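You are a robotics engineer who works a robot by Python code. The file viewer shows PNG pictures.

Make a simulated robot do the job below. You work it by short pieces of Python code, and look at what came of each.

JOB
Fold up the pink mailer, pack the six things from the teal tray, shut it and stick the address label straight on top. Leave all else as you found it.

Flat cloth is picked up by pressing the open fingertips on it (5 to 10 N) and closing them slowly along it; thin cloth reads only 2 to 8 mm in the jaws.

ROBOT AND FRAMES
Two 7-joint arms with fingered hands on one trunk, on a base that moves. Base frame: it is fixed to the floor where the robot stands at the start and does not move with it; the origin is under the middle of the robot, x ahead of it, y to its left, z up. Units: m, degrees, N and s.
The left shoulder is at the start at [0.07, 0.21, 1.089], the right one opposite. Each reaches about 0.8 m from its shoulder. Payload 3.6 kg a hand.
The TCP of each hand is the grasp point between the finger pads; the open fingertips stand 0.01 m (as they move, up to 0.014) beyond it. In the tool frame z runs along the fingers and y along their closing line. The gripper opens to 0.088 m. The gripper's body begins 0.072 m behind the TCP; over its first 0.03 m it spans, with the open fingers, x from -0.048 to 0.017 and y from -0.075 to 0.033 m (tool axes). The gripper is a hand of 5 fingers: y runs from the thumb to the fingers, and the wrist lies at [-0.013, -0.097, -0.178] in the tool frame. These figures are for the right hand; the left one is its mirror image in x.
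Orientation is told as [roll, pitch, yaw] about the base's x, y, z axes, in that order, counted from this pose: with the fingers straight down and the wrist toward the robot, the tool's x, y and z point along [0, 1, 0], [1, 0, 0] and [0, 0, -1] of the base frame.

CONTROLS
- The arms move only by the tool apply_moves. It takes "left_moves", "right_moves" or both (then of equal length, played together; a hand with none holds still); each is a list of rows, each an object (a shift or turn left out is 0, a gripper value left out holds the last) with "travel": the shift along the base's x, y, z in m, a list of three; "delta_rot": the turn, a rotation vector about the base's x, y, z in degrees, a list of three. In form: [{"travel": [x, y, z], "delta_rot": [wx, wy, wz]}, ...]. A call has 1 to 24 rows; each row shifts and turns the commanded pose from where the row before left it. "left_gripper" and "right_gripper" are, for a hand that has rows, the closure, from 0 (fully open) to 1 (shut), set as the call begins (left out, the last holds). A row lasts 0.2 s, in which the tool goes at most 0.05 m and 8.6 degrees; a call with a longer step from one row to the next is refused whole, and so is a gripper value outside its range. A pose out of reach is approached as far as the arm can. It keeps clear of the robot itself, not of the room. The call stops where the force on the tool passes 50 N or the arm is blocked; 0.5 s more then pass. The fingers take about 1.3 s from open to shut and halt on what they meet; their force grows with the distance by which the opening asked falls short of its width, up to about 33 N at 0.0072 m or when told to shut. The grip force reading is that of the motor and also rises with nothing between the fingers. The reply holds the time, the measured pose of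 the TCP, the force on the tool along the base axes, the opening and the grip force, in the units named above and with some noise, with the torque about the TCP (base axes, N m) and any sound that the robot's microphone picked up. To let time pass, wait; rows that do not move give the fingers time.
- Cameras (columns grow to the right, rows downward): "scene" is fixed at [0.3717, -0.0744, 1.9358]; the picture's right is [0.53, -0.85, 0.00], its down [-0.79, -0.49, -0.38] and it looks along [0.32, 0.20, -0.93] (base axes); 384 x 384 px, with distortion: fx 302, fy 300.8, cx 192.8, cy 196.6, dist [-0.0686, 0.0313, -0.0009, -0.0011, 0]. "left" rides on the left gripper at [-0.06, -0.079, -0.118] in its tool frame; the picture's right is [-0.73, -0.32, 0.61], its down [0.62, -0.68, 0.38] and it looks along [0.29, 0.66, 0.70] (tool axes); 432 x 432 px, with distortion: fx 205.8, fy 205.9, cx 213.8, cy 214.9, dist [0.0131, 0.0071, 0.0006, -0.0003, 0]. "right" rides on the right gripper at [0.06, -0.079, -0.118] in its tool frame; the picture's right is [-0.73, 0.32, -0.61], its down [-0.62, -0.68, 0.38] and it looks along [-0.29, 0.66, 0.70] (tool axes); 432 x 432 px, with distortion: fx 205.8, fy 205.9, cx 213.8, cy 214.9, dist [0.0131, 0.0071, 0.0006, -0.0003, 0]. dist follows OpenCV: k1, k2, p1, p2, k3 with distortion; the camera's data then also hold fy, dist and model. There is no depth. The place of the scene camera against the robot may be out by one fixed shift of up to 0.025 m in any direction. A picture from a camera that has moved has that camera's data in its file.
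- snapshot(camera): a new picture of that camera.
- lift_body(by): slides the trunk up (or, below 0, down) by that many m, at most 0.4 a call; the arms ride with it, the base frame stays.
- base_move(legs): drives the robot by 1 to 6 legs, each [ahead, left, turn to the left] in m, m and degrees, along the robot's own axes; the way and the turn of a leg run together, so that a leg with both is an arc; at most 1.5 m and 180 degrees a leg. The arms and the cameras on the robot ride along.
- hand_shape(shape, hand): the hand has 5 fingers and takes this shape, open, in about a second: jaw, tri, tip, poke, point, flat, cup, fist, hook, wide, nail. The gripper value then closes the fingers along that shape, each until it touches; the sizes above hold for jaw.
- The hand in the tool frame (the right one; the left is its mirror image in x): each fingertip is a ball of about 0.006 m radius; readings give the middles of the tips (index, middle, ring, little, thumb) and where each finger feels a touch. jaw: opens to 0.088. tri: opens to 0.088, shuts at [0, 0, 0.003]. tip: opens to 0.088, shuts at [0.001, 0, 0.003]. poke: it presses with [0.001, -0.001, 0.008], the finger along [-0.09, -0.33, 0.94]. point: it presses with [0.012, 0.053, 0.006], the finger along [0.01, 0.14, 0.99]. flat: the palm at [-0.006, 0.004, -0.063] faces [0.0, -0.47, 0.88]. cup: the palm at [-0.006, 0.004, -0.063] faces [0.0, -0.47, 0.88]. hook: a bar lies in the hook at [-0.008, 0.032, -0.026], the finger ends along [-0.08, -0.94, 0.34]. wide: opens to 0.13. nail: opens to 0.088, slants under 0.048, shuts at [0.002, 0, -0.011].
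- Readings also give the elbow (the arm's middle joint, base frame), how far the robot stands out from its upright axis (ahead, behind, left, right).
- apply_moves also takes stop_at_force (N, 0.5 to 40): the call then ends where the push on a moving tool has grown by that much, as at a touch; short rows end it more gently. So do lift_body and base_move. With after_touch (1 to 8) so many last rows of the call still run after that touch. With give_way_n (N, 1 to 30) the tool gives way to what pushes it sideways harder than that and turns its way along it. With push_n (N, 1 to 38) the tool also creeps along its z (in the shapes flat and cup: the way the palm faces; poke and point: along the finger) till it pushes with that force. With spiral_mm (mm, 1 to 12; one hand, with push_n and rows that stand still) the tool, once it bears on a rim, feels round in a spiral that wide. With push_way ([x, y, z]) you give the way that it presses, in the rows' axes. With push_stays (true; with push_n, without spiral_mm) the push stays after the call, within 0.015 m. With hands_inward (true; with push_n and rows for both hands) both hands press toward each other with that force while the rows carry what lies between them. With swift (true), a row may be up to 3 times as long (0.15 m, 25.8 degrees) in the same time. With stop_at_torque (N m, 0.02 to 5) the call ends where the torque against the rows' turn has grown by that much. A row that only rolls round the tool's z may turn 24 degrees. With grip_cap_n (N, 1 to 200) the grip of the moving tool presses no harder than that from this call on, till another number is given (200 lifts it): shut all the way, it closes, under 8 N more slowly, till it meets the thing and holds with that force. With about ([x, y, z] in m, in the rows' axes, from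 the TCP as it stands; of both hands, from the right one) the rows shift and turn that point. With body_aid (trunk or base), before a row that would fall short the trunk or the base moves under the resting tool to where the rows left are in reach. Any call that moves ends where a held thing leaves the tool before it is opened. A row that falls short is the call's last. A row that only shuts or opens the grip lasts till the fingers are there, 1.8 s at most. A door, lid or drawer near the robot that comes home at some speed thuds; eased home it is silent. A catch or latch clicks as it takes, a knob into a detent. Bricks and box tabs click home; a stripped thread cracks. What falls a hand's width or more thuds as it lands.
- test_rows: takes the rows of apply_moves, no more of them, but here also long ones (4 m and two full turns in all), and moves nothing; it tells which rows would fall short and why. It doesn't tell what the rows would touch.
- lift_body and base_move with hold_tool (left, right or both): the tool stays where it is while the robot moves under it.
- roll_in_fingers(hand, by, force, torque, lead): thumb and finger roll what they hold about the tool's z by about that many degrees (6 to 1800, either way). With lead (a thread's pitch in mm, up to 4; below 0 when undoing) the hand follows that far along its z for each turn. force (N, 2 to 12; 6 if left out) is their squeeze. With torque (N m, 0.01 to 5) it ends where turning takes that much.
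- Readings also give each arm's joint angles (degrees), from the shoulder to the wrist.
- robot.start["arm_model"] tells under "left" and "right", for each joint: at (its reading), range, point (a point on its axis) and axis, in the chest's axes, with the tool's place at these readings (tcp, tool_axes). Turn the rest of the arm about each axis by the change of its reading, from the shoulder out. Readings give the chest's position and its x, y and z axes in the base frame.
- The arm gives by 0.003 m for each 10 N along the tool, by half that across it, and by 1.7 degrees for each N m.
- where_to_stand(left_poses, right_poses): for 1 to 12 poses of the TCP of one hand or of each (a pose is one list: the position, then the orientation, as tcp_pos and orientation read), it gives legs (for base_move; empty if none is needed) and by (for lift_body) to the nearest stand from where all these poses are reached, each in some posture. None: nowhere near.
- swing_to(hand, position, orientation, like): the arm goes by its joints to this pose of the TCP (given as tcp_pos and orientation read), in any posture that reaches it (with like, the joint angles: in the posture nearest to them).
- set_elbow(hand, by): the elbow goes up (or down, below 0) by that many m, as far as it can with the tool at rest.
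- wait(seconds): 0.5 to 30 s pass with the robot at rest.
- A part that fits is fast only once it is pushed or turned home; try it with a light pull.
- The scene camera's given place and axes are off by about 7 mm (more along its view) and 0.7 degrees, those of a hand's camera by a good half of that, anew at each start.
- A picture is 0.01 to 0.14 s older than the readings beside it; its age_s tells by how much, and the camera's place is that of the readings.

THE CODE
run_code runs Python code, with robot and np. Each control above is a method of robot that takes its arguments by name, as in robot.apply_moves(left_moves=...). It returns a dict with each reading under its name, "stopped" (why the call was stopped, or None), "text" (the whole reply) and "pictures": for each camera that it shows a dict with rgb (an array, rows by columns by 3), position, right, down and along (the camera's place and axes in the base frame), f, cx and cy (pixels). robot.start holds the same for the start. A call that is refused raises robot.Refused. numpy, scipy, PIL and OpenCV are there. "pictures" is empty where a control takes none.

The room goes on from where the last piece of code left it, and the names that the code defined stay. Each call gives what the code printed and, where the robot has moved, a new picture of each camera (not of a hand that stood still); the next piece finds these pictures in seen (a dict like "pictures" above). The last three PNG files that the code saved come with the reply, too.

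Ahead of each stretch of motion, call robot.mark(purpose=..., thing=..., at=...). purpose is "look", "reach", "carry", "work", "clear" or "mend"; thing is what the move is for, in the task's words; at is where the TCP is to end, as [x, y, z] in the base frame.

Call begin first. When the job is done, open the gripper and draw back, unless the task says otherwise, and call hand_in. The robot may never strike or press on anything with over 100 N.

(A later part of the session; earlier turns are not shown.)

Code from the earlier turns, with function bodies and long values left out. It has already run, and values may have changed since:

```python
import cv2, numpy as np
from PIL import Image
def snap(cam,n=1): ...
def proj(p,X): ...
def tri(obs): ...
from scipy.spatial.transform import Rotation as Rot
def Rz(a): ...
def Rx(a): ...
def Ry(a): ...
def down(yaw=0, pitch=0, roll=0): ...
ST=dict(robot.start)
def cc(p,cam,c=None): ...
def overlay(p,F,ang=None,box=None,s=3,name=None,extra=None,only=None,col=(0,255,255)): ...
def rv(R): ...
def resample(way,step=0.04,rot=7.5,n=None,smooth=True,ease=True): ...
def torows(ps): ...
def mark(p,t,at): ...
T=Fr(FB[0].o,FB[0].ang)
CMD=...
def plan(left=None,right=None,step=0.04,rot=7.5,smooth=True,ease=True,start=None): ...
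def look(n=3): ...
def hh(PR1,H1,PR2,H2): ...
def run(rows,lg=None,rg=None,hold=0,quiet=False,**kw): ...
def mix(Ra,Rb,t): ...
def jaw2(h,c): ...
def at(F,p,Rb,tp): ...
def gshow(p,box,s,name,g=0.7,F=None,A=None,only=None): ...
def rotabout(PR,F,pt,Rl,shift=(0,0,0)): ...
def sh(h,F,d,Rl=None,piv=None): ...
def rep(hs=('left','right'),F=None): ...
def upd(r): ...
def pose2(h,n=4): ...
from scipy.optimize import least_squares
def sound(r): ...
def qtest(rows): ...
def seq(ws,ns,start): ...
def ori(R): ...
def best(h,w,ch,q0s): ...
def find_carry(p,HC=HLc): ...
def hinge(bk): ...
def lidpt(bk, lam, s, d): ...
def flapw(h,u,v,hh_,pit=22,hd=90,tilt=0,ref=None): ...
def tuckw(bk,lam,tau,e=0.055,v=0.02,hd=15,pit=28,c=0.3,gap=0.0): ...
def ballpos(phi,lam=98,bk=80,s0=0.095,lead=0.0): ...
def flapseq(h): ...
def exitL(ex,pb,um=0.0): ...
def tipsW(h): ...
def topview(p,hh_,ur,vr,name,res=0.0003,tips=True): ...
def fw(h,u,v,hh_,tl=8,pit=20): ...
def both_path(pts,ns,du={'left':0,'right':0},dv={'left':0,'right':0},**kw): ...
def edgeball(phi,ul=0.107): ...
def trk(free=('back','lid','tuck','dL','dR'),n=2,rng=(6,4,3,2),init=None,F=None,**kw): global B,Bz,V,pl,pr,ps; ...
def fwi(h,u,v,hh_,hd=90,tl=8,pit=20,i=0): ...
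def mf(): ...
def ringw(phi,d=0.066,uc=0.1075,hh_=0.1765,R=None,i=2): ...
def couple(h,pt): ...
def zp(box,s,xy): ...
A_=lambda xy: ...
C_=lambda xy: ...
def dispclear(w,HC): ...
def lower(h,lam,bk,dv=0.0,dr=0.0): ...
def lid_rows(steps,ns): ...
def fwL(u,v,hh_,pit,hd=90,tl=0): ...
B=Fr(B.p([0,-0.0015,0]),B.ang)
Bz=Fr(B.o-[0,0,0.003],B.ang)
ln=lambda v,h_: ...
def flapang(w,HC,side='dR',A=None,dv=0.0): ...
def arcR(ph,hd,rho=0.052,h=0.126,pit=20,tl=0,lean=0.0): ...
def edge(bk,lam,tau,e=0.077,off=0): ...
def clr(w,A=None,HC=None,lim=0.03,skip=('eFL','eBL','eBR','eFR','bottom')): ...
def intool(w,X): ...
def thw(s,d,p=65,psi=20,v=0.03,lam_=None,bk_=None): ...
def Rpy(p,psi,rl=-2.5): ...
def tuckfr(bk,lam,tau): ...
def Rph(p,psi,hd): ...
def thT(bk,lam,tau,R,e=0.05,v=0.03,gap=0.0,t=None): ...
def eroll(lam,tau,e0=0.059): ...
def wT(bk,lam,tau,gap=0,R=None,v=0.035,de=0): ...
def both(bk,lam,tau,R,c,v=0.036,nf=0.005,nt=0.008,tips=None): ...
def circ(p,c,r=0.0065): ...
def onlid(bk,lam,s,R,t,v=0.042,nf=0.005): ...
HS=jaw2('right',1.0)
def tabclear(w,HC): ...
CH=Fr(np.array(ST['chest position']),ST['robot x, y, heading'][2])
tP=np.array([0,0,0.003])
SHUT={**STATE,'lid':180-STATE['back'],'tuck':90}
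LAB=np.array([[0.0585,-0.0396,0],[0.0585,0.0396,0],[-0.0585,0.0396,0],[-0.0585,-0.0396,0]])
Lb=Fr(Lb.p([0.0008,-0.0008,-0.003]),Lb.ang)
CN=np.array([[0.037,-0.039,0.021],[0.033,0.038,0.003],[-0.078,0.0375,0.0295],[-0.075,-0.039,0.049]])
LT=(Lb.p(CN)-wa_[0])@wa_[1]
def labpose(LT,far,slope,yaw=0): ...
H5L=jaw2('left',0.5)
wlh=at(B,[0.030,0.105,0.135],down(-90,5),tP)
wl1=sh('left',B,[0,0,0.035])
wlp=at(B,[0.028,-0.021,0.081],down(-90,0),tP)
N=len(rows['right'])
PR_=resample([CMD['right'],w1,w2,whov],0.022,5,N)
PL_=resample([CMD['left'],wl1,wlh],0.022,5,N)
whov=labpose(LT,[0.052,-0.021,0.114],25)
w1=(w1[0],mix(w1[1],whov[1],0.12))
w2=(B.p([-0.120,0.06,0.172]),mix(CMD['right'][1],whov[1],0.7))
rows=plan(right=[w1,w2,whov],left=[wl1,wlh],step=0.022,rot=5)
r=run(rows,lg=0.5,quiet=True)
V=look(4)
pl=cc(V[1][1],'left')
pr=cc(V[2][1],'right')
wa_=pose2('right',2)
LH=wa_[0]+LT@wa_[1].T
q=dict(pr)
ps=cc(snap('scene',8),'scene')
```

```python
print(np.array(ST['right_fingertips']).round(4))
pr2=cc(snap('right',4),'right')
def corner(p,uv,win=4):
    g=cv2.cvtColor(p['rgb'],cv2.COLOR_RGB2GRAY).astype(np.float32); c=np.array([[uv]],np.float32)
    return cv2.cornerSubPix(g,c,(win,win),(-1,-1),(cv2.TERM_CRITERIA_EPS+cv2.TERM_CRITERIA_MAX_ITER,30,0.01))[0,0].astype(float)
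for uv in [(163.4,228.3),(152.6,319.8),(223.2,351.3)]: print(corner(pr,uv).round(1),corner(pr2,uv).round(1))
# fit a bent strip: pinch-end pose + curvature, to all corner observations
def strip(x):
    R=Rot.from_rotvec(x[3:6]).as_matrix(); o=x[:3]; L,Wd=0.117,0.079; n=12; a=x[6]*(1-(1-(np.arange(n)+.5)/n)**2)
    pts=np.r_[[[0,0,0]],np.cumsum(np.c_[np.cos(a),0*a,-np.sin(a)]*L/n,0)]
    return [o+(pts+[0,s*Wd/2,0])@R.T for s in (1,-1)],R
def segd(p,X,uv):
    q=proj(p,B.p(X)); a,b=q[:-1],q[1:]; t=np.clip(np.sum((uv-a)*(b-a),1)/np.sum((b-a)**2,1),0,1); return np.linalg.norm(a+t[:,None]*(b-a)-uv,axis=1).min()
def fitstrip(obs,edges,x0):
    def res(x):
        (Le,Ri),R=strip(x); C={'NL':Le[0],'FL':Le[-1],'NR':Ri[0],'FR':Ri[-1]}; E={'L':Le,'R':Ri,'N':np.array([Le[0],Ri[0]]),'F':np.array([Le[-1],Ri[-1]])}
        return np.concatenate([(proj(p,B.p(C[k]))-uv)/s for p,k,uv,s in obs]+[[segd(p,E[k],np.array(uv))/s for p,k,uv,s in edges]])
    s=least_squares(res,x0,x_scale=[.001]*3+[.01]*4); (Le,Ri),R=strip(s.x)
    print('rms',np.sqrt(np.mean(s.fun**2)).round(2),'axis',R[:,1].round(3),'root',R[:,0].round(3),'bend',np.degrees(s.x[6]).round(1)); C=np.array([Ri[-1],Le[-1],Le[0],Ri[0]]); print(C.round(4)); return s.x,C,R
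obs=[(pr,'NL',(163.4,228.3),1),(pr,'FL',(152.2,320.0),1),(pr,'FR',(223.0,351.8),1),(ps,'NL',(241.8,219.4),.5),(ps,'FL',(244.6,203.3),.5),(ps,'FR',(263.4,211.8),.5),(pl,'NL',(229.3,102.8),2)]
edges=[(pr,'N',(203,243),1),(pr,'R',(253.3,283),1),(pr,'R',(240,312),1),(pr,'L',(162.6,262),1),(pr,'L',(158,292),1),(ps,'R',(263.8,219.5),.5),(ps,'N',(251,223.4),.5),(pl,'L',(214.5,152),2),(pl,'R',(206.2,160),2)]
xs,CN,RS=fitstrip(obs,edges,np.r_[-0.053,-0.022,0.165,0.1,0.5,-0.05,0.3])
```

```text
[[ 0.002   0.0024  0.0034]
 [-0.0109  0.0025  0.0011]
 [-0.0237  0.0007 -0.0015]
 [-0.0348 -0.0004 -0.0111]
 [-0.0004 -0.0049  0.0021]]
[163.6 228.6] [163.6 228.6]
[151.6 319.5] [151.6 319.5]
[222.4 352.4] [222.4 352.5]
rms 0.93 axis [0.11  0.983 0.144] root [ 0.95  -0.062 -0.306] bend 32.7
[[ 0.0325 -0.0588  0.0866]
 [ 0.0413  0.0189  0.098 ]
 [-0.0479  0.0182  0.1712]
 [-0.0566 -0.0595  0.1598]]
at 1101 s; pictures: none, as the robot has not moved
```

```python
wa_=pose2('right',2); ER=B.inv(wa_[0])-B.inv(CMD['right'][0]); print(ER.round(4),rv(wa_[1]@CMD['right'][1].T).round(2))
def tolocal(w,Xb): return (B.p(Xb)-w[0])@w[1]
LT=tolocal(wa_,CN); RST=wa_[1].T@B.R@RS    # label root frame in the tool
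def Rlab(slope): return Ry(slope)@RST.T
near=(LT[2]+LT[3])/2; far=(LT[0]+LT[1])/2
wsq=at(B,[0.056,-0.021,0.088],Rlab(19),far); print(B.inv(wsq[0]+LT@wsq[1].T).round(4),B.inv(wsq[0]),rv(wsq[1]@wa_[1].T))
for sl in (19,22):
  for hn in (0.105,0.100):
    w=at(B,[0.0585-np.sqrt(0.1165**2-(hn-0.075)**2),-0.021,hn],Rlab(sl),near); print(sl,hn,B.inv(w[0]).round(4),clr(w,SHUT,HS,0.02),clr(w,SHUT,jaw2('right',0.8),0.02).get('lid/th'),tabclear(w,HS))
```

```text
[0.0009 0.002  0.0006] [0.26 0.38 0.07]
[[ 0.056  -0.0605  0.088 ]
 [ 0.056   0.0185  0.088 ]
 [-0.0312  0.0185  0.1634]
 [-0.0312 -0.0605  0.1634]] [-0.0221 -0.0207  0.1603] [-8.3089 -0.9281  6.4661]
19 0.105 [-0.0449 -0.0207  0.1018] {'front/th': (12.3, 'tm'), 'lid/th': (12.4, 't0'), 'tuck/th': (13.1, 't')} (4.5, 't0') (29, 'wrist')
19 0.1 [-0.0461 -0.0207  0.0968] {'front/th': (7.3, 'tm'), 'lid/th': (7.4, 't0'), 'lid/rest': (16.6, 'f2'), 'tuck/th': (8.0, 't')} (-0.5, 't0') (24, 'wrist')
22 0.105 [-0.0451 -0.0207  0.1013] {'front/th': (13.6, 'tm'), 'lid/th': (12.0, 't0'), 'tuck/th': (13.7, 't')} (4.2, 't0') (37, 'wrist')
22 0.1 [-0.0463 -0.0207  0.0963] {'front/th': (8.4, 'tm'), 'lid/th': (7.0, 't0'), 'lid/rest': (15.4, 'f2'), 'tuck/th': (8.7, 't')} (-0.8, 't0') (32, 'wrist')
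at 1101 s; pictures: none, as the robot has not moved
```

```python
CMD['right']=wa_
wsq=at(B,[0.056,-0.021,0.087],Rlab(20),far)
rows=plan(right=[wsq],step=0.008,rot=3); print(len(rows['right']),qtest(rows))
mark('carry','address label',wsq[0])
r=run(rows,quiet=True); print(sound(r)); print(np.array(ST['right_fingertips']).round(4))
V=look(5); pl=cc(V[1][1],'left'); pr=cc(V[2][1],'right'); ps=cc(V[0][1],'scene')
wa_=pose2('right',2); LH=wa_[0]+LT@wa_[1].T; print(B.inv(LH).round(4))
for uv in [(163.4,228.3),(152.6,319.8),(223.2,351.3)]: print(corner(pr,uv).round(1))
overlay(ps,Bz,SHUT,(205,175,295,265),10,'a.png',extra=[LH],only=('lid',)); overlay(pl,Bz,SHUT,None,2.2,'b.png',extra=[LH],only=('lid',)); overlay(pr,Bz,SHUT,None,2.2,'c.png',extra=[LH],only=('lid',))
```

```text
5 every row is in reach
[]
[[ 0.0073  0.      0.0037]
 [-0.0107  0.0044  0.0036]
 [-0.0237  0.0007 -0.0015]
 [-0.0348 -0.0004 -0.0111]
 [-0.0022 -0.006   0.0014]]
[[ 0.0542 -0.0618  0.0869]
 [ 0.054   0.0172  0.0869]
 [-0.0324  0.0171  0.1633]
 [-0.0322 -0.0619  0.1634]]
[163.4 231.7]
[152.6 319.8]
[222.8 355. ]
at 1102 s; pictures: scene, right, a.png, b.png, c.png
```

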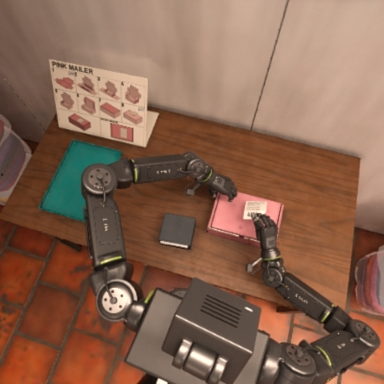

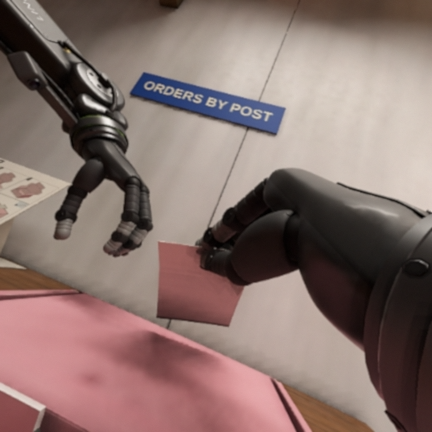

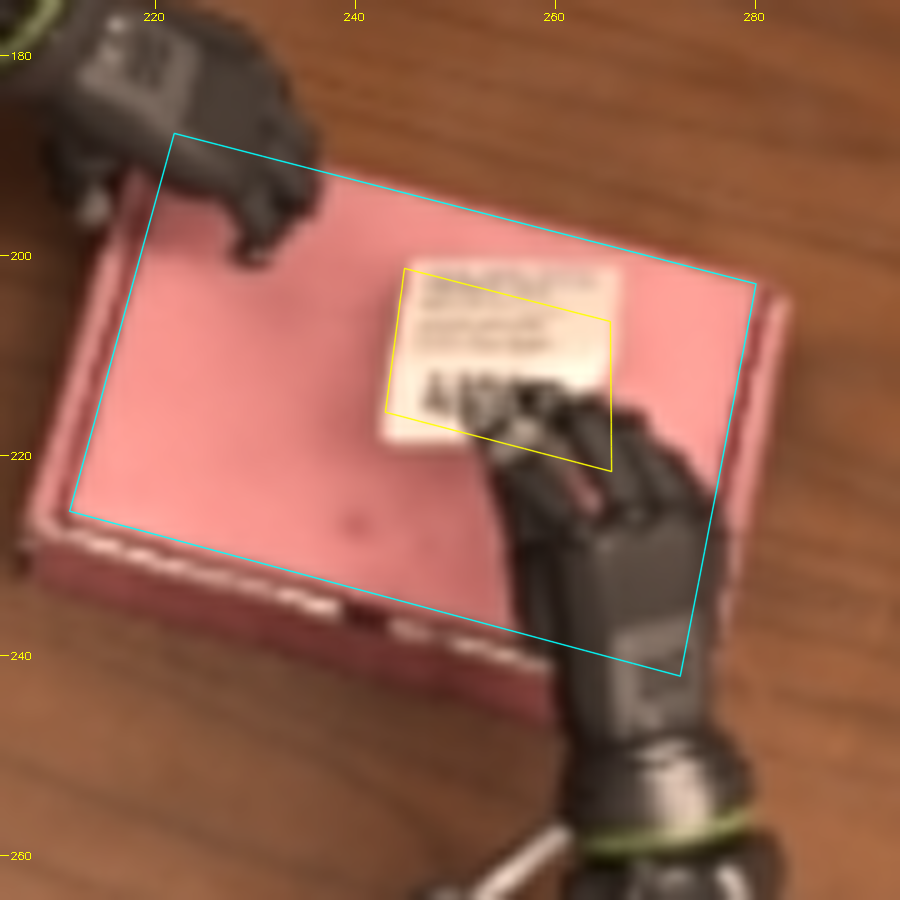

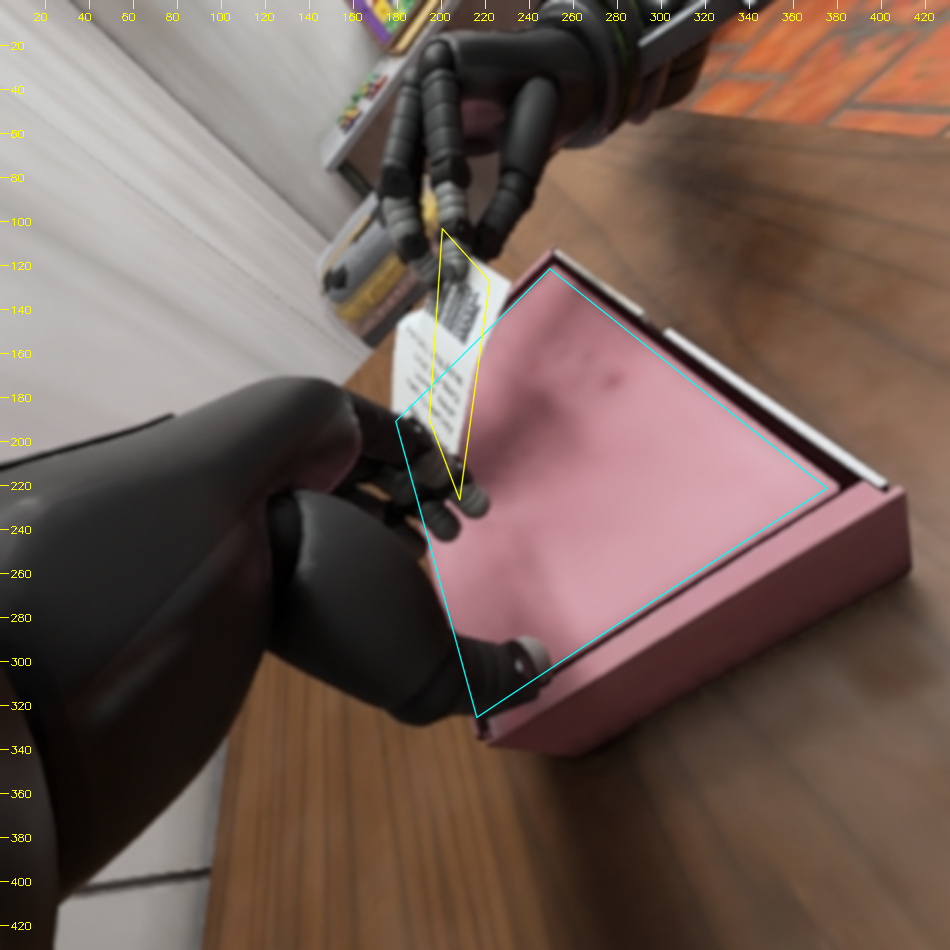

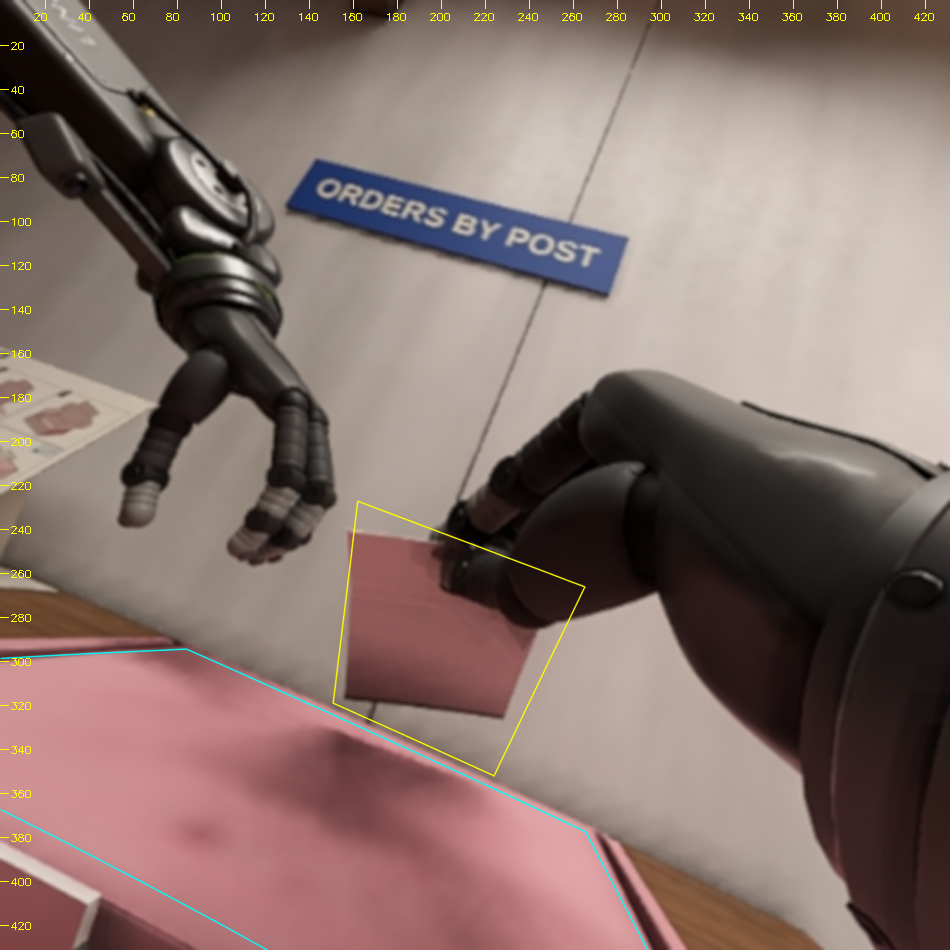

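```python
cs_=[corner(pr,uv).round(1) for uv in [(158,241.5),(156.6,316.5),(228,325.7)]]; print(cs_)
obs=[(pr,'NL',cs_[0],1),(pr,'FL',cs_[1]+[.4,.4],1),(pr,'FR',cs_[2],1),(ps,'NL',(242.4,218.7),.5),(ps,'FL',(245.6,200.2),.5),(ps,'FR',(266.8,200.9),.5),(pl,'NL',(231,129),2)]
edges=[(pr,'N',(196,245.5),1),(pr,'R',(244,286),1),(pr,'L',(158.2,275),1),(ps,'R',(266,211),.5),(ps,'N',(251,219.3),.5),(pl,'L',(214.5,170),2),(pl,'R',(178.5,160),2)]
xsA,CNA,RSA=fitstrip(obs,edges,np.r_[-0.032,-0.022,0.163,-0.2,0.35,0.0,0.5])
RSTA=wa_[1].T@B.R@RSA; print('A in tool\n',RSTA.round(3),'\nB in tool\n',RST.round(3),'\nflip',rv(RSTA@RST.T))
for i in range(4):
    r=upd(robot.wait(seconds=0.5)); print(r['time_s'],np.array(r['right_fingertips'])[[0,1,4]].round(4).tolist(),r['right_finger_force'])
```

```text
[array([157.8, 241.1]), array([155.6, 316.9]), array([228.4, 326.5])]
rms 0.81 axis [-0.164  0.959 -0.229] root [ 0.974  0.121 -0.192] bend 34.7
[[ 0.0705 -0.0603  0.1072]
 [ 0.0575  0.0154  0.0891]
 [-0.0384  0.0142  0.1527]
 [-0.0254 -0.0616  0.1708]]
A in tool
 [[-0.427  0.846  0.32 ]
 [ 0.209 -0.252  0.945]
 [ 0.88   0.47  -0.069]] 
B in tool
 [[-0.538  0.843  0.013]
 [ 0.06   0.023  0.998]
 [ 0.841  0.538 -0.063]] 
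flip [  0.4142   4.5308 -18.2043]
1102.7 [[0.0054, 0.0004, 0.0027], [-0.0107, 0.0044, 0.0036], [-0.0016, -0.0047, 0.0021]] 11.9
1103.2 [[0.0054, 0.0004, 0.0027], [-0.0088, 0.0036, 0.0027], [-0.0014, -0.0056, 0.0006]] 11.9
1103.7 [[0.0057, 0.0009, 0.0025], [-0.0088, 0.0036, 0.0027], [0.0001, -0.0047, 0.0025]] 11.8
1104.2 [[0.0057, 0.0009, 0.0025], [-0.0088, 0.0036, 0.0027], [0.0001, -0.0047, 0.0025]] 12.0
at 1104 s; pictures: scene
```

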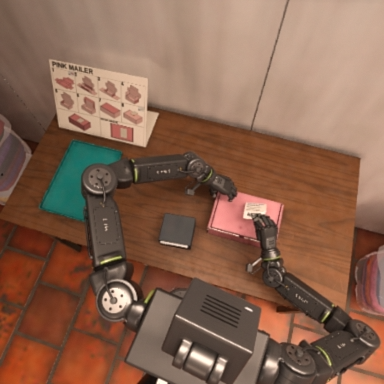

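```python
ims=[]
for i in range(3):
    p=cc(snap('right',3),'right'); print([corner(p,uv,6).round(1) for uv in cs_])
    ims.append(cv2.resize(p['rgb'][205:365,135:275],None,fx=3,fy=3,interpolation=cv2.INTER_CUBIC))
    if i<2: r=upd(robot.wait(seconds=0.7)); print(r['time_s'],np.array(r['right_fingertips'])[[0,1,4]].round(4).tolist(),r['right_touch'])
Image.fromarray(np.hstack(ims)).save('a.png')
```

```text
[array([158.6, 235.9]), array([152.8, 321.7]), array([228.4, 326.5])]
1104.9 [[0.0057, 0.0009, 0.0025], [-0.0088, 0.0036, 0.0027], [0.0001, -0.0047, 0.0025]] [[0.0064, -0.001, 0.0028], [-0.0091, 0.0008, 0.0019], None, None, [-0.0001, -0.0011, 0.0023]]
[array([158.4, 235.3]), array([152.6, 321.7]), array([228.4, 326.5])]
1105.6 [[0.0057, 0.0009, 0.0025], [-0.0088, 0.0036, 0.0027], [0.0001, -0.0047, 0.0025]] [[0.0057, -0.0015, 0.0032], [-0.0091, -0.0002, 0.0019], None, None, [0.0003, -0.0002, 0.002]]
[array([158.5, 235.3]), array([152.6, 321.7]), array([228.4, 326.5])]
at 1106 s; pictures: scene, a.png
```

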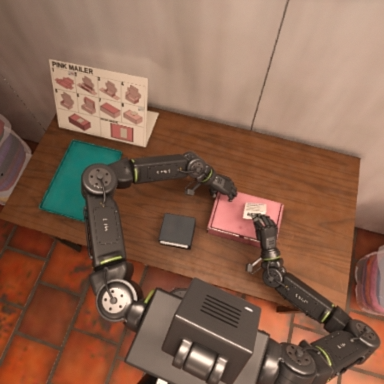

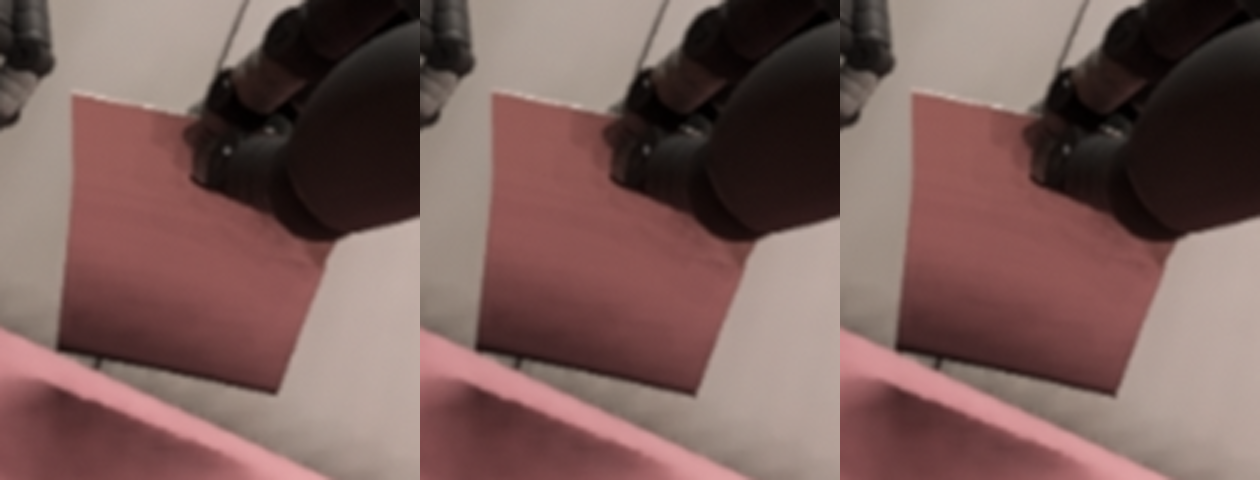

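```python
V=look(4); pl=cc(V[1][1],'left'); pr=cc(V[2][1],'right'); ps=cc(V[0][1],'scene')
cs_=[corner(pr,uv,5).round(1) for uv in [(158.5,235.5),(153.5,321),(227,336.5)]]; print(cs_)
gshow(ps,(232,190,276,234),20,'a.png',1.0); overlay(pl,None,None,(165,90,275,230),6,'b.png')
obs=[(pr,'NL',cs_[0],1),(pr,'FL',cs_[1]+[.4,.2],1),(pr,'FR',cs_[2],1)]
```

```text
[array([158.6, 235.4]), array([152.7, 321.7]), array([226.4, 336.9])]
at 1106 s; pictures: a.png, b.png
```

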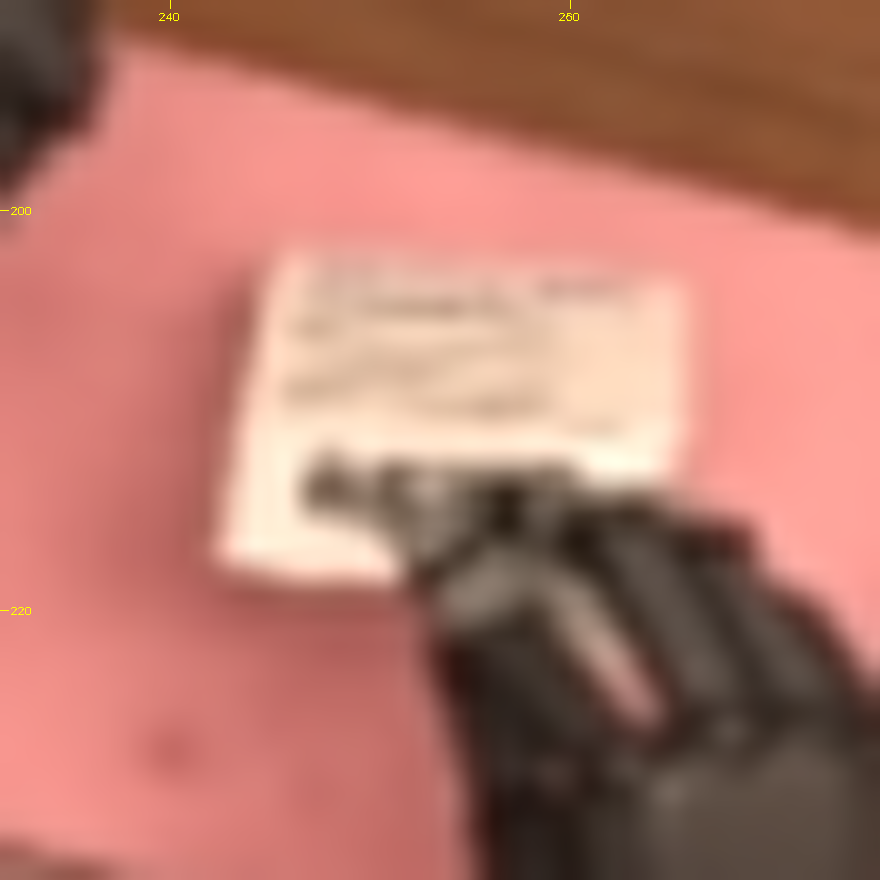

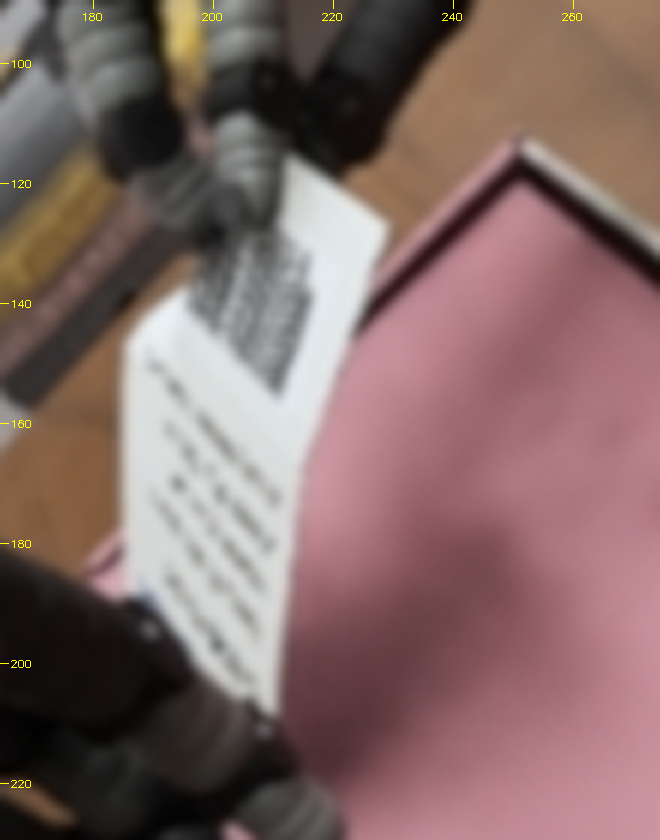

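```python
obs+= [(ps,'NL',(241.7,217.6),.5),(ps,'FL',(244.8,201.3),.5),(ps,'FR',(265.7,203.0),.5),(pl,'NL',(229.3,126.5),1.5)]
edges=[(ps,'R',(265.3,211),.5),(ps,'N',(250,218.6),.5),(pl,'L',(214.7,168),1.5),(pl,'L',(210.5,207),1.5),(pl,'R',(184.7,160),1.5),(pl,'N',(212.5,115.3),1.5)]
xsC,CNC,RSC=fitstrip(obs,edges,xsA)
wa_=pose2('right',2); RSTC=wa_[1].T@B.R@RSC; print('C vs B',rv(RSTC@RST.T))
LT=tolocal(wa_,CNC); near=(LT[2]+LT[3])/2; far=(LT[0]+LT[1])/2
def Rlab(slope): return Ry(slope)@RSTC.T
w=at(B,[0.056,-0.021,0.087],Rlab(18),far); print(B.inv(w[0]+LT@w[1].T).round(4),rv(w[1]@wa_[1].T))
for sl in (18,22):
  for hn in (0.106,):
    w=at(B,[0.0585-np.sqrt(0.1165**2-(hn-0.075)**2),-0.021,hn],Rlab(sl),near); print(sl,hn,B.inv(w[0]).round(4),clr(w,SHUT,HS,0.02),clr(w,SHUT,jaw2('right',0.8),0.02).get('lid/th'),tabclear(w,HS))
```

```text
rms 1.14 axis [-0.126  0.979 -0.158] root [ 0.931  0.062 -0.36 ] bend 25.5
[[ 0.0645 -0.0612  0.0975]
 [ 0.0545  0.0161  0.0851]
 [-0.0371  0.0158  0.1562]
 [-0.0271 -0.0615  0.1687]]
C vs B [ 6.8481  3.0242 -8.7518]
[[ 0.056  -0.0605  0.087 ]
 [ 0.056   0.0185  0.087 ]
 [-0.0389  0.0185  0.1536]
 [-0.0389 -0.0605  0.1536]] [ 9.7014 -0.038  -7.0654]
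18 0.106 [-0.0447 -0.021   0.1037] {'front/th': (10.7, 'tm'), 'lid/th': (12.3, 't'), 'tuck/th': (12.9, 't')} (6.6, 't') (9, 'wrist')
22 0.106 [-0.0449 -0.021   0.1031] {'front/th': (12.7, 'tm'), 'lid/th': (13.3, 't'), 'lid/rest': (19.3, 'f2'), 'tuck/th': (13.8, 't')} (6.3, 't0') (21, 'wrist')
at 1106 s; pictures: none, as the robot has not moved
```

```python
CMD['right']=wa_
wsq=at(B,[0.0575,-0.021,0.084],Rlab(23),far); N0=B.inv(wsq[0]+wsq[1]@near); print(N0)
def wnear(hn,c=0.1155,sl=23): return at(B,[0.0585-np.sqrt(c**2-(hn-0.075)**2),-0.021,hn],Rlab(sl),near)
Wd=[wnear(0.148,0.115),wnear(0.135,0.115),wnear(0.12),wnear(0.107)]
print(qtest({'right':torows([CMD['right'],wsq]+Wd)}))
mark('carry','address label',Wd[-1][0])
r=run(plan(right=[wsq],step=0.008,rot=3),quiet=True)
p=cc(snap('right',3),'right'); now=[corner(p,uv,6) for uv in cs_]; dv=[np.linalg.norm(a-b) for a,b in zip(now,cs_)]; print(np.round(now,1).tolist(),np.round(dv,1),np.array(r['right_fingertips'])[[0,1,4]].round(4).tolist())
Image.fromarray(cv2.resize(p['rgb'],None,fx=2,fy=2,interpolation=cv2.INTER_CUBIC)).save('a.png')
```

```text
[-0.0313 -0.021   0.1586]
every row is in reach
[[158.6, 234.5], [152.9, 320.9], [226.1, 338.4]] [0.9 0.8 1.6] [[0.0057, 0.0009, 0.0025], [-0.0088, 0.0036, 0.0027], [0.0007, -0.0047, 0.0022]]
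at 1107 s; pictures: scene, right, a.png
```

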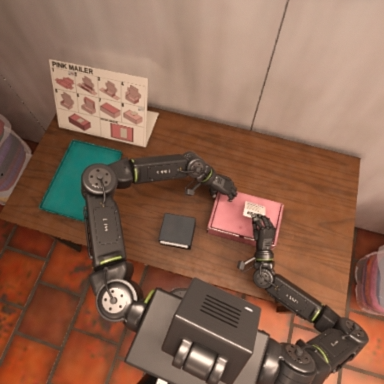

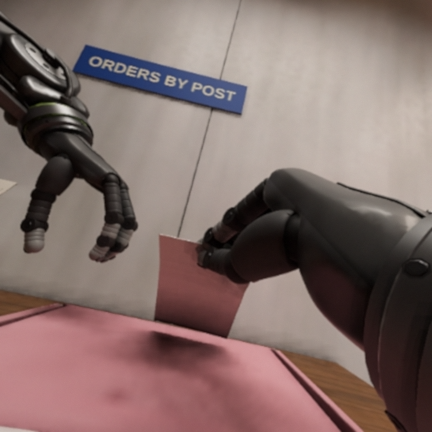

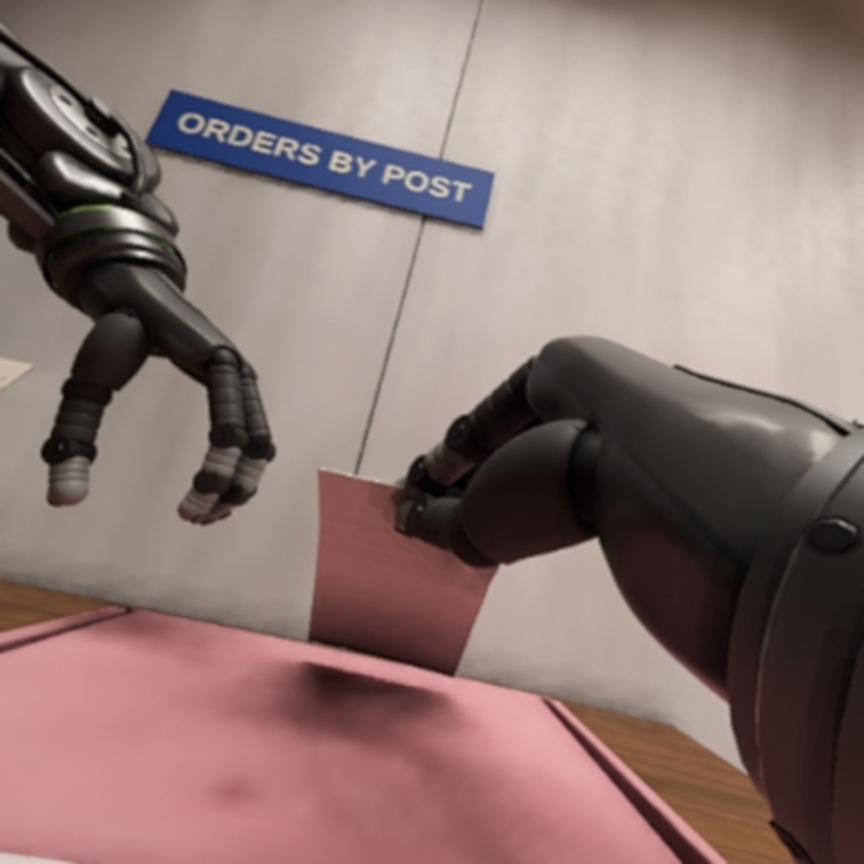

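```python
rows=plan(right=Wd,step=0.007,rot=3); print(len(rows['right']))
r=run(rows,quiet=True); print(sound(r),r['right_opening'],r['right_finger_force']); rep(('right',))
V=look(4); pl=cc(V[1][1],'left'); pr=cc(V[2][1],'right'); ps=cc(V[0][1],'scene')
TG=B.p(LAB+[0,-0.021,0.0755])
overlay(ps,Bz,SHUT,(205,175,295,265),10,'a.png',extra=[TG],only=('lid',)); overlay(pl,None,SHUT,(140,80,340,280),4.8,'b.png',extra=[TG]); overlay(pr,None,SHUT,(90,190,330,400),4,'c.png',extra=[TG])
```

```text
10
[] 0.0 12.0
right F [ 0.1 -0.7 -0.6] tips [[-0.0395, -0.0154, 0.1075], [-0.0352, -0.0272, 0.1029], [-0.0332, -0.0421, 0.0973], [-0.0429, -0.0168, 0.0997]]
    touch [[-0.0411, -0.0147, 0.1043], [-0.0373, -0.0273, 0.0991], None, None, [-0.0407, -0.0174, 0.1033]]
at 1110 s; pictures: scene, right, a.png, b.png, c.png
```

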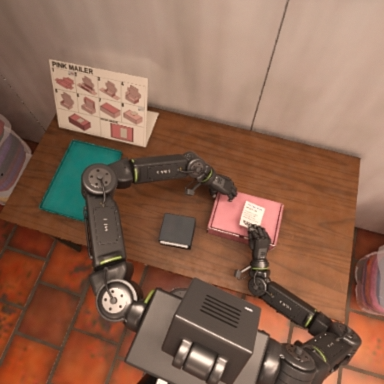

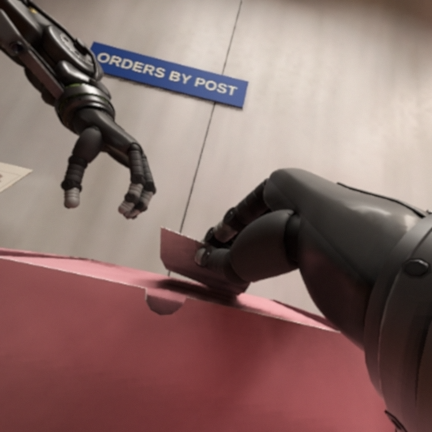

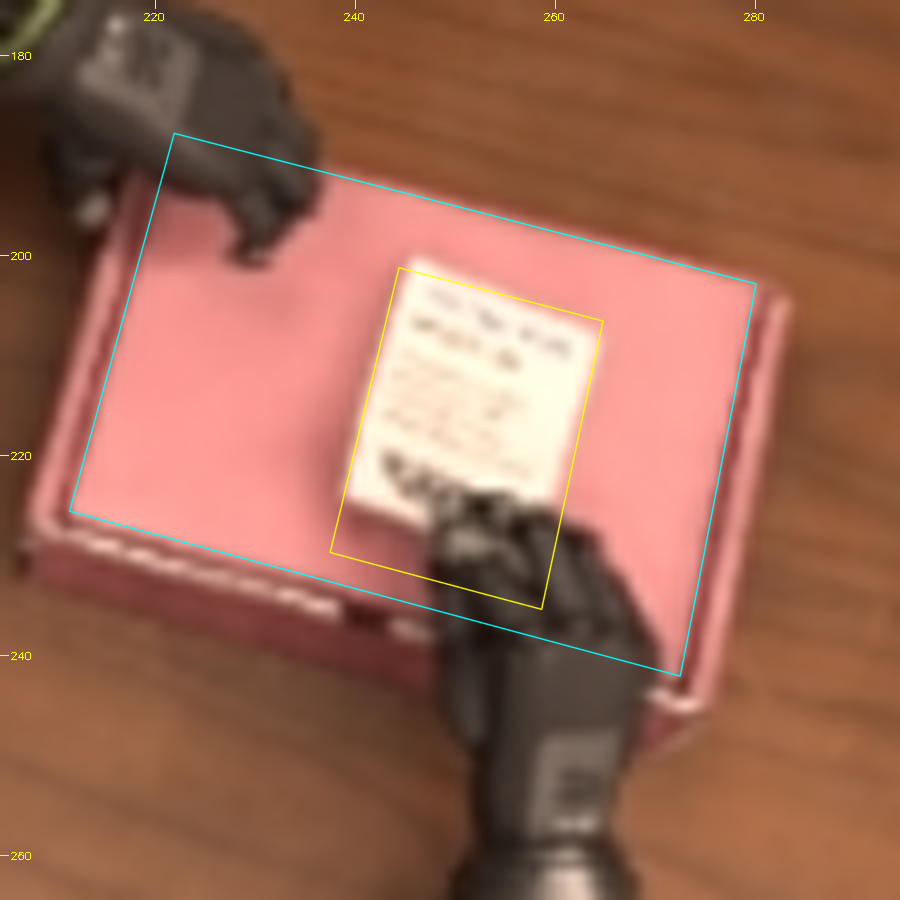

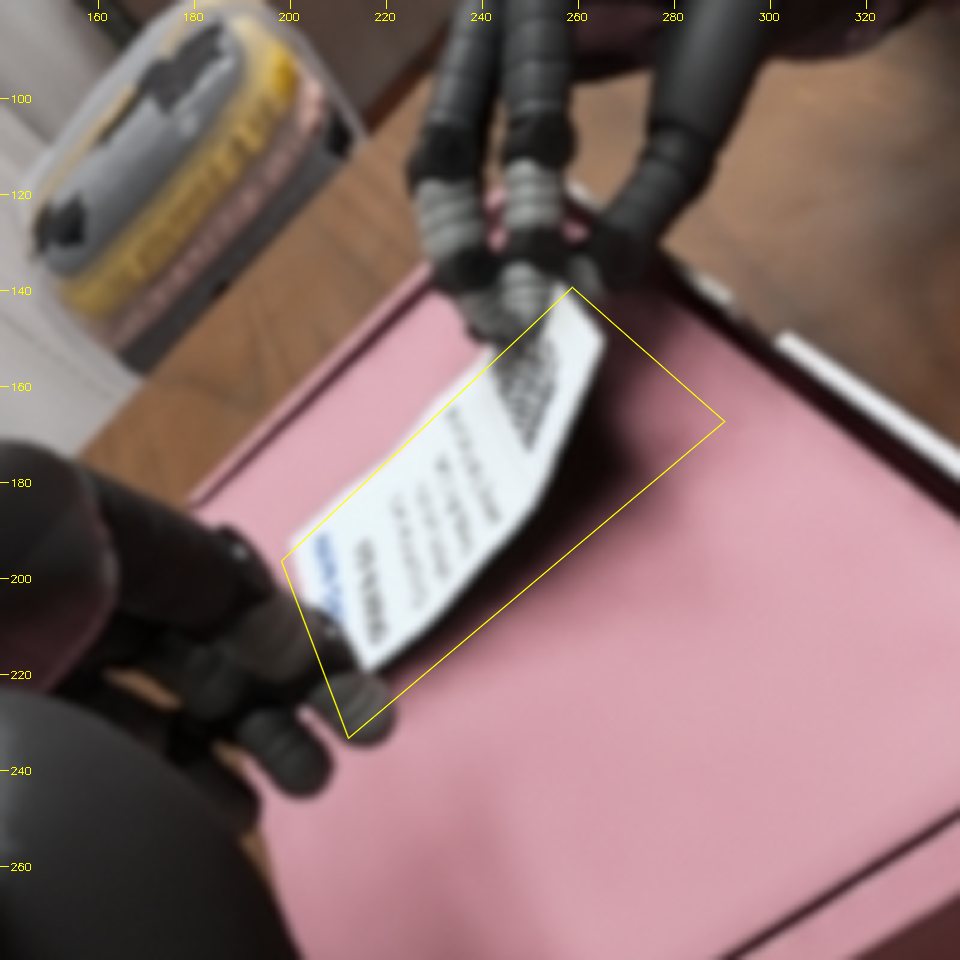

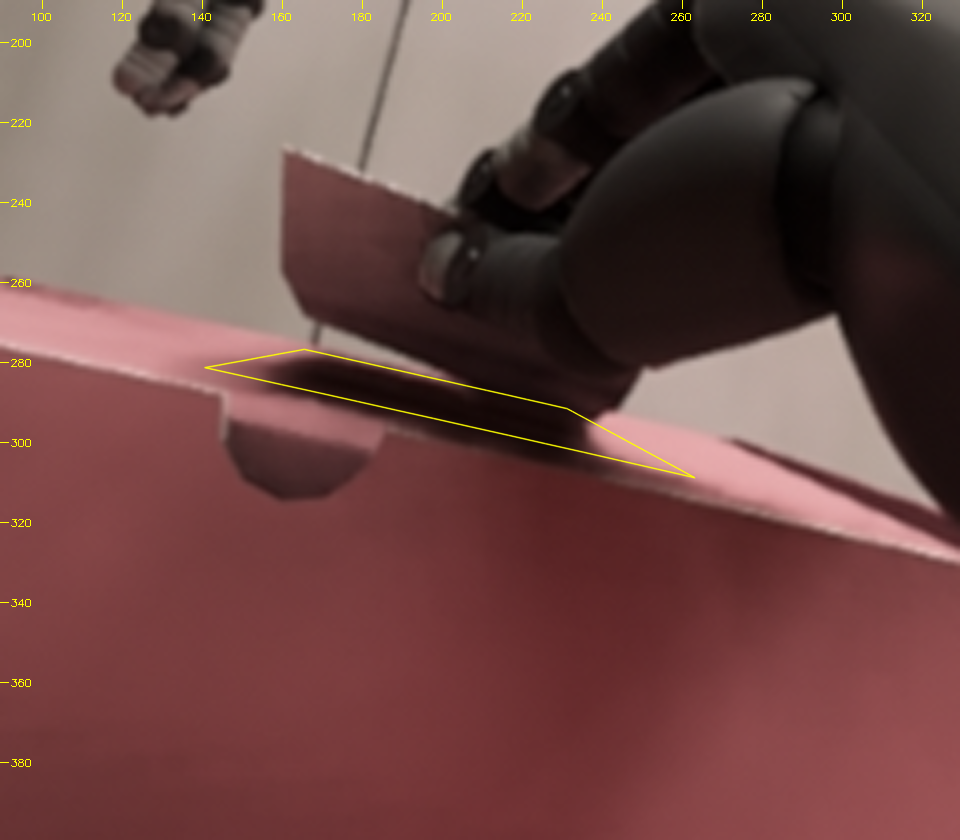

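```python
def strip(x):
    R=Rot.from_rotvec(x[3:6]).as_matrix(); o=x[:3]; L,Wd=0.117,0.079; a=np.array([0,x[6],x[6]+x[7]])
    pts=np.r_[[[0,0,0]],np.cumsum(np.c_[np.cos(a),0*a,-np.sin(a)]*L/3,0)]
    return [o+(pts+[0,s*Wd/2,0])@R.T for s in (1,-1)],R
def fitstrip(obs,edges,x0):
    def res(x):
        (Le,Ri),R=strip(x); C={'NL':Le[0],'FL':Le[-1],'NR':Ri[0],'FR':Ri[-1],'L1':Le[1],'L2':Le[2]}; E={'L':Le,'R':Ri,'N':np.array([Le[0],Ri[0]]),'F':np.array([Le[-1],Ri[-1]])}
        return np.concatenate([(proj(p,B.p(C[k]))-uv)/s for p,k,uv,s in obs]+[[segd(p,E[k],np.array(uv))/s for p,k,uv,s in edges]])
    s=least_squares(res,x0,x_scale=[.001]*3+[.01]*5); (Le,Ri),R=strip(s.x)
    print('rms',np.sqrt(np.mean(s.fun**2)).round(2),'axis',R[:,1].round(3),'root',R[:,0].round(3),'bend',np.degrees(s.x[6:]).round(1)); print('L',Le.round(4).tolist(),'\nR',Ri.round(4).tolist()); return s.x,(Le,Ri),R
obs=[(pr,'NL',(160.4,225.8),1),(pr,'L1',(160,257),2),(ps,'NL',(238.7,224.3),.5),(ps,'FL',(245.3,199.7),.5),(ps,'FR',(265.0,207.7),.5),(pl,'NL',(265.8,150.2),1.5),(pl,'FL',(216.3,219.5),1.5),(pl,'FR',(199.5,192),1.5),(pl,'L1',(251,185),2)]
edges=[(pr,'N',(203,243),1),(ps,'R',(260,223),.5),(ps,'N',(247,227.5),.5),(pl,'R',(220,173.5),1.5),(pl,'R',(241.5,152),1.5),(pl,'L',(230,208.5),1.5),(pl,'N',(257,138.8),1.5)]
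xsD,(Le,Ri),RSD=fitstrip(obs,edges,np.r_[-0.053,-0.021,0.107,0.1,0.5,-0.05,-0.3,-0.1])
for E in (Le,Ri): print('edge yaw',np.degrees(np.arctan2(E[-1,1]-E[0,1],E[-1,0]-E[0,0])).round(1))
print('far edge yaw',np.degrees(np.arctan2(-RSD[0,1],RSD[1,1])).round(1))
overlay(pl,None,SHUT,(140,80,340,280),4.8,'b.png',extra=[B.p(np.r_[Le,Ri[::-1]])]); overlay(ps,None,SHUT,(225,190,275,240),16,'a.png',extra=[B.p(np.r_[Le,Ri[::-1]])])
```

```text
rms 2.06 axis [0.073 0.987 0.141] root [ 0.806  0.024 -0.591] bend [-31.1  -1.9]
L [[-0.0507, 0.0187, 0.1138], [-0.0193, 0.0196, 0.0908], [0.0195, 0.0173, 0.087], [0.0583, 0.0147, 0.0846]] 
R [[-0.0565, -0.0593, 0.1027], [-0.0251, -0.0584, 0.0797], [0.0137, -0.0607, 0.0759], [0.0525, -0.0633, 0.0735]]
edge yaw -2.1
edge yaw -2.1
far edge yaw -4.2
at 1110 s; pictures: b.png, a.png
```

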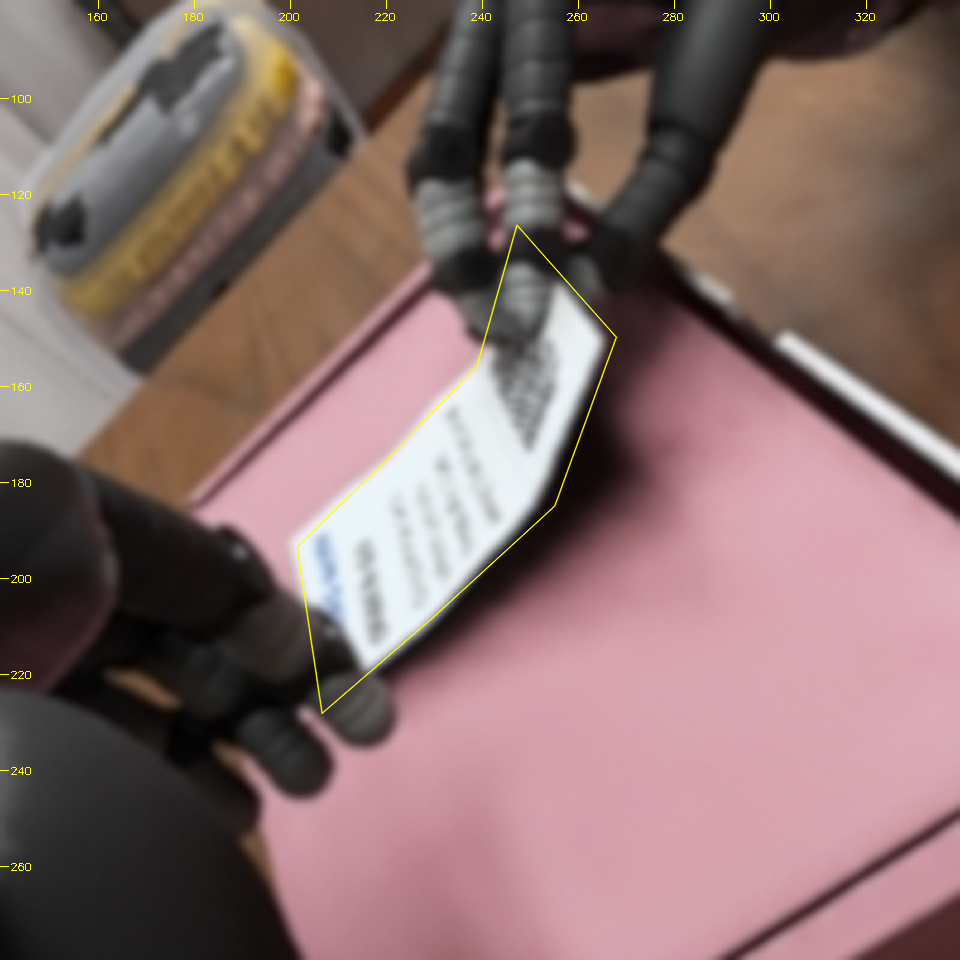

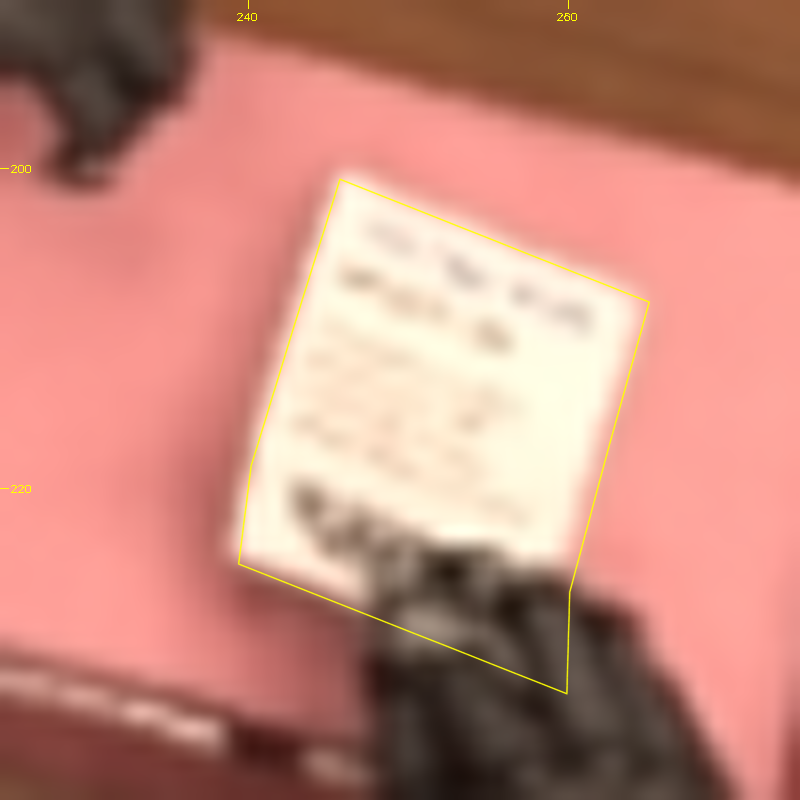

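```python
P0=B.inv(CMD['right'][0])
w=rotabout(CMD['right'],B,P0,Rx(-7),[0,0,0.0005]); w=rotabout(w,B,[0.015,-0.045,0.075],Rz(3.3),[0,0,0])
print(B.inv(w[0])-P0,clr(w,SHUT,HS,0.02),tabclear(w,HS))
rows={'right':torows(seq([w],[4],CMD['right']))}
mark('carry','address label',w[0])
r=run(rows,quiet=True); print(sound(r),r['right_opening'],r['right_finger_force']); rep(('right',))
V=look(5); pl=cc(V[1][1],'left'); pr=cc(V[2][1],'right'); ps=cc(V[0][1],'scene')
overlay(ps,Bz,SHUT,(205,175,295,265),10,'a.png',extra=[TG],only=('lid',)); overlay(pl,None,SHUT,(140,80,340,280),4.8,'b.png',extra=[TG]); overlay(pr,None,SHUT,(90,190,330,400),4,'c.png',extra=[TG])
```

```text
[-0.0013 -0.0034  0.0005] {'front/th': (15.8, 'tm'), 'lid/th': (15.1, 't0'), 'tuck/th': (16.3, 't')} (36, 'wrist')
[] 0.0 12.0
right F [ 1.1 -0.4 -0.3] tips [[-0.0425, -0.0181, 0.1077], [-0.0381, -0.0306, 0.1045], [-0.0352, -0.046, 0.1007], [-0.0456, -0.022, 0.1002]]
    touch [[-0.0444, -0.0184, 0.1043], [-0.0399, -0.0306, 0.1009], None, None, [-0.0435, -0.0228, 0.1041]]
at 1111 s; pictures: scene, right, a.png, b.png, c.png
```

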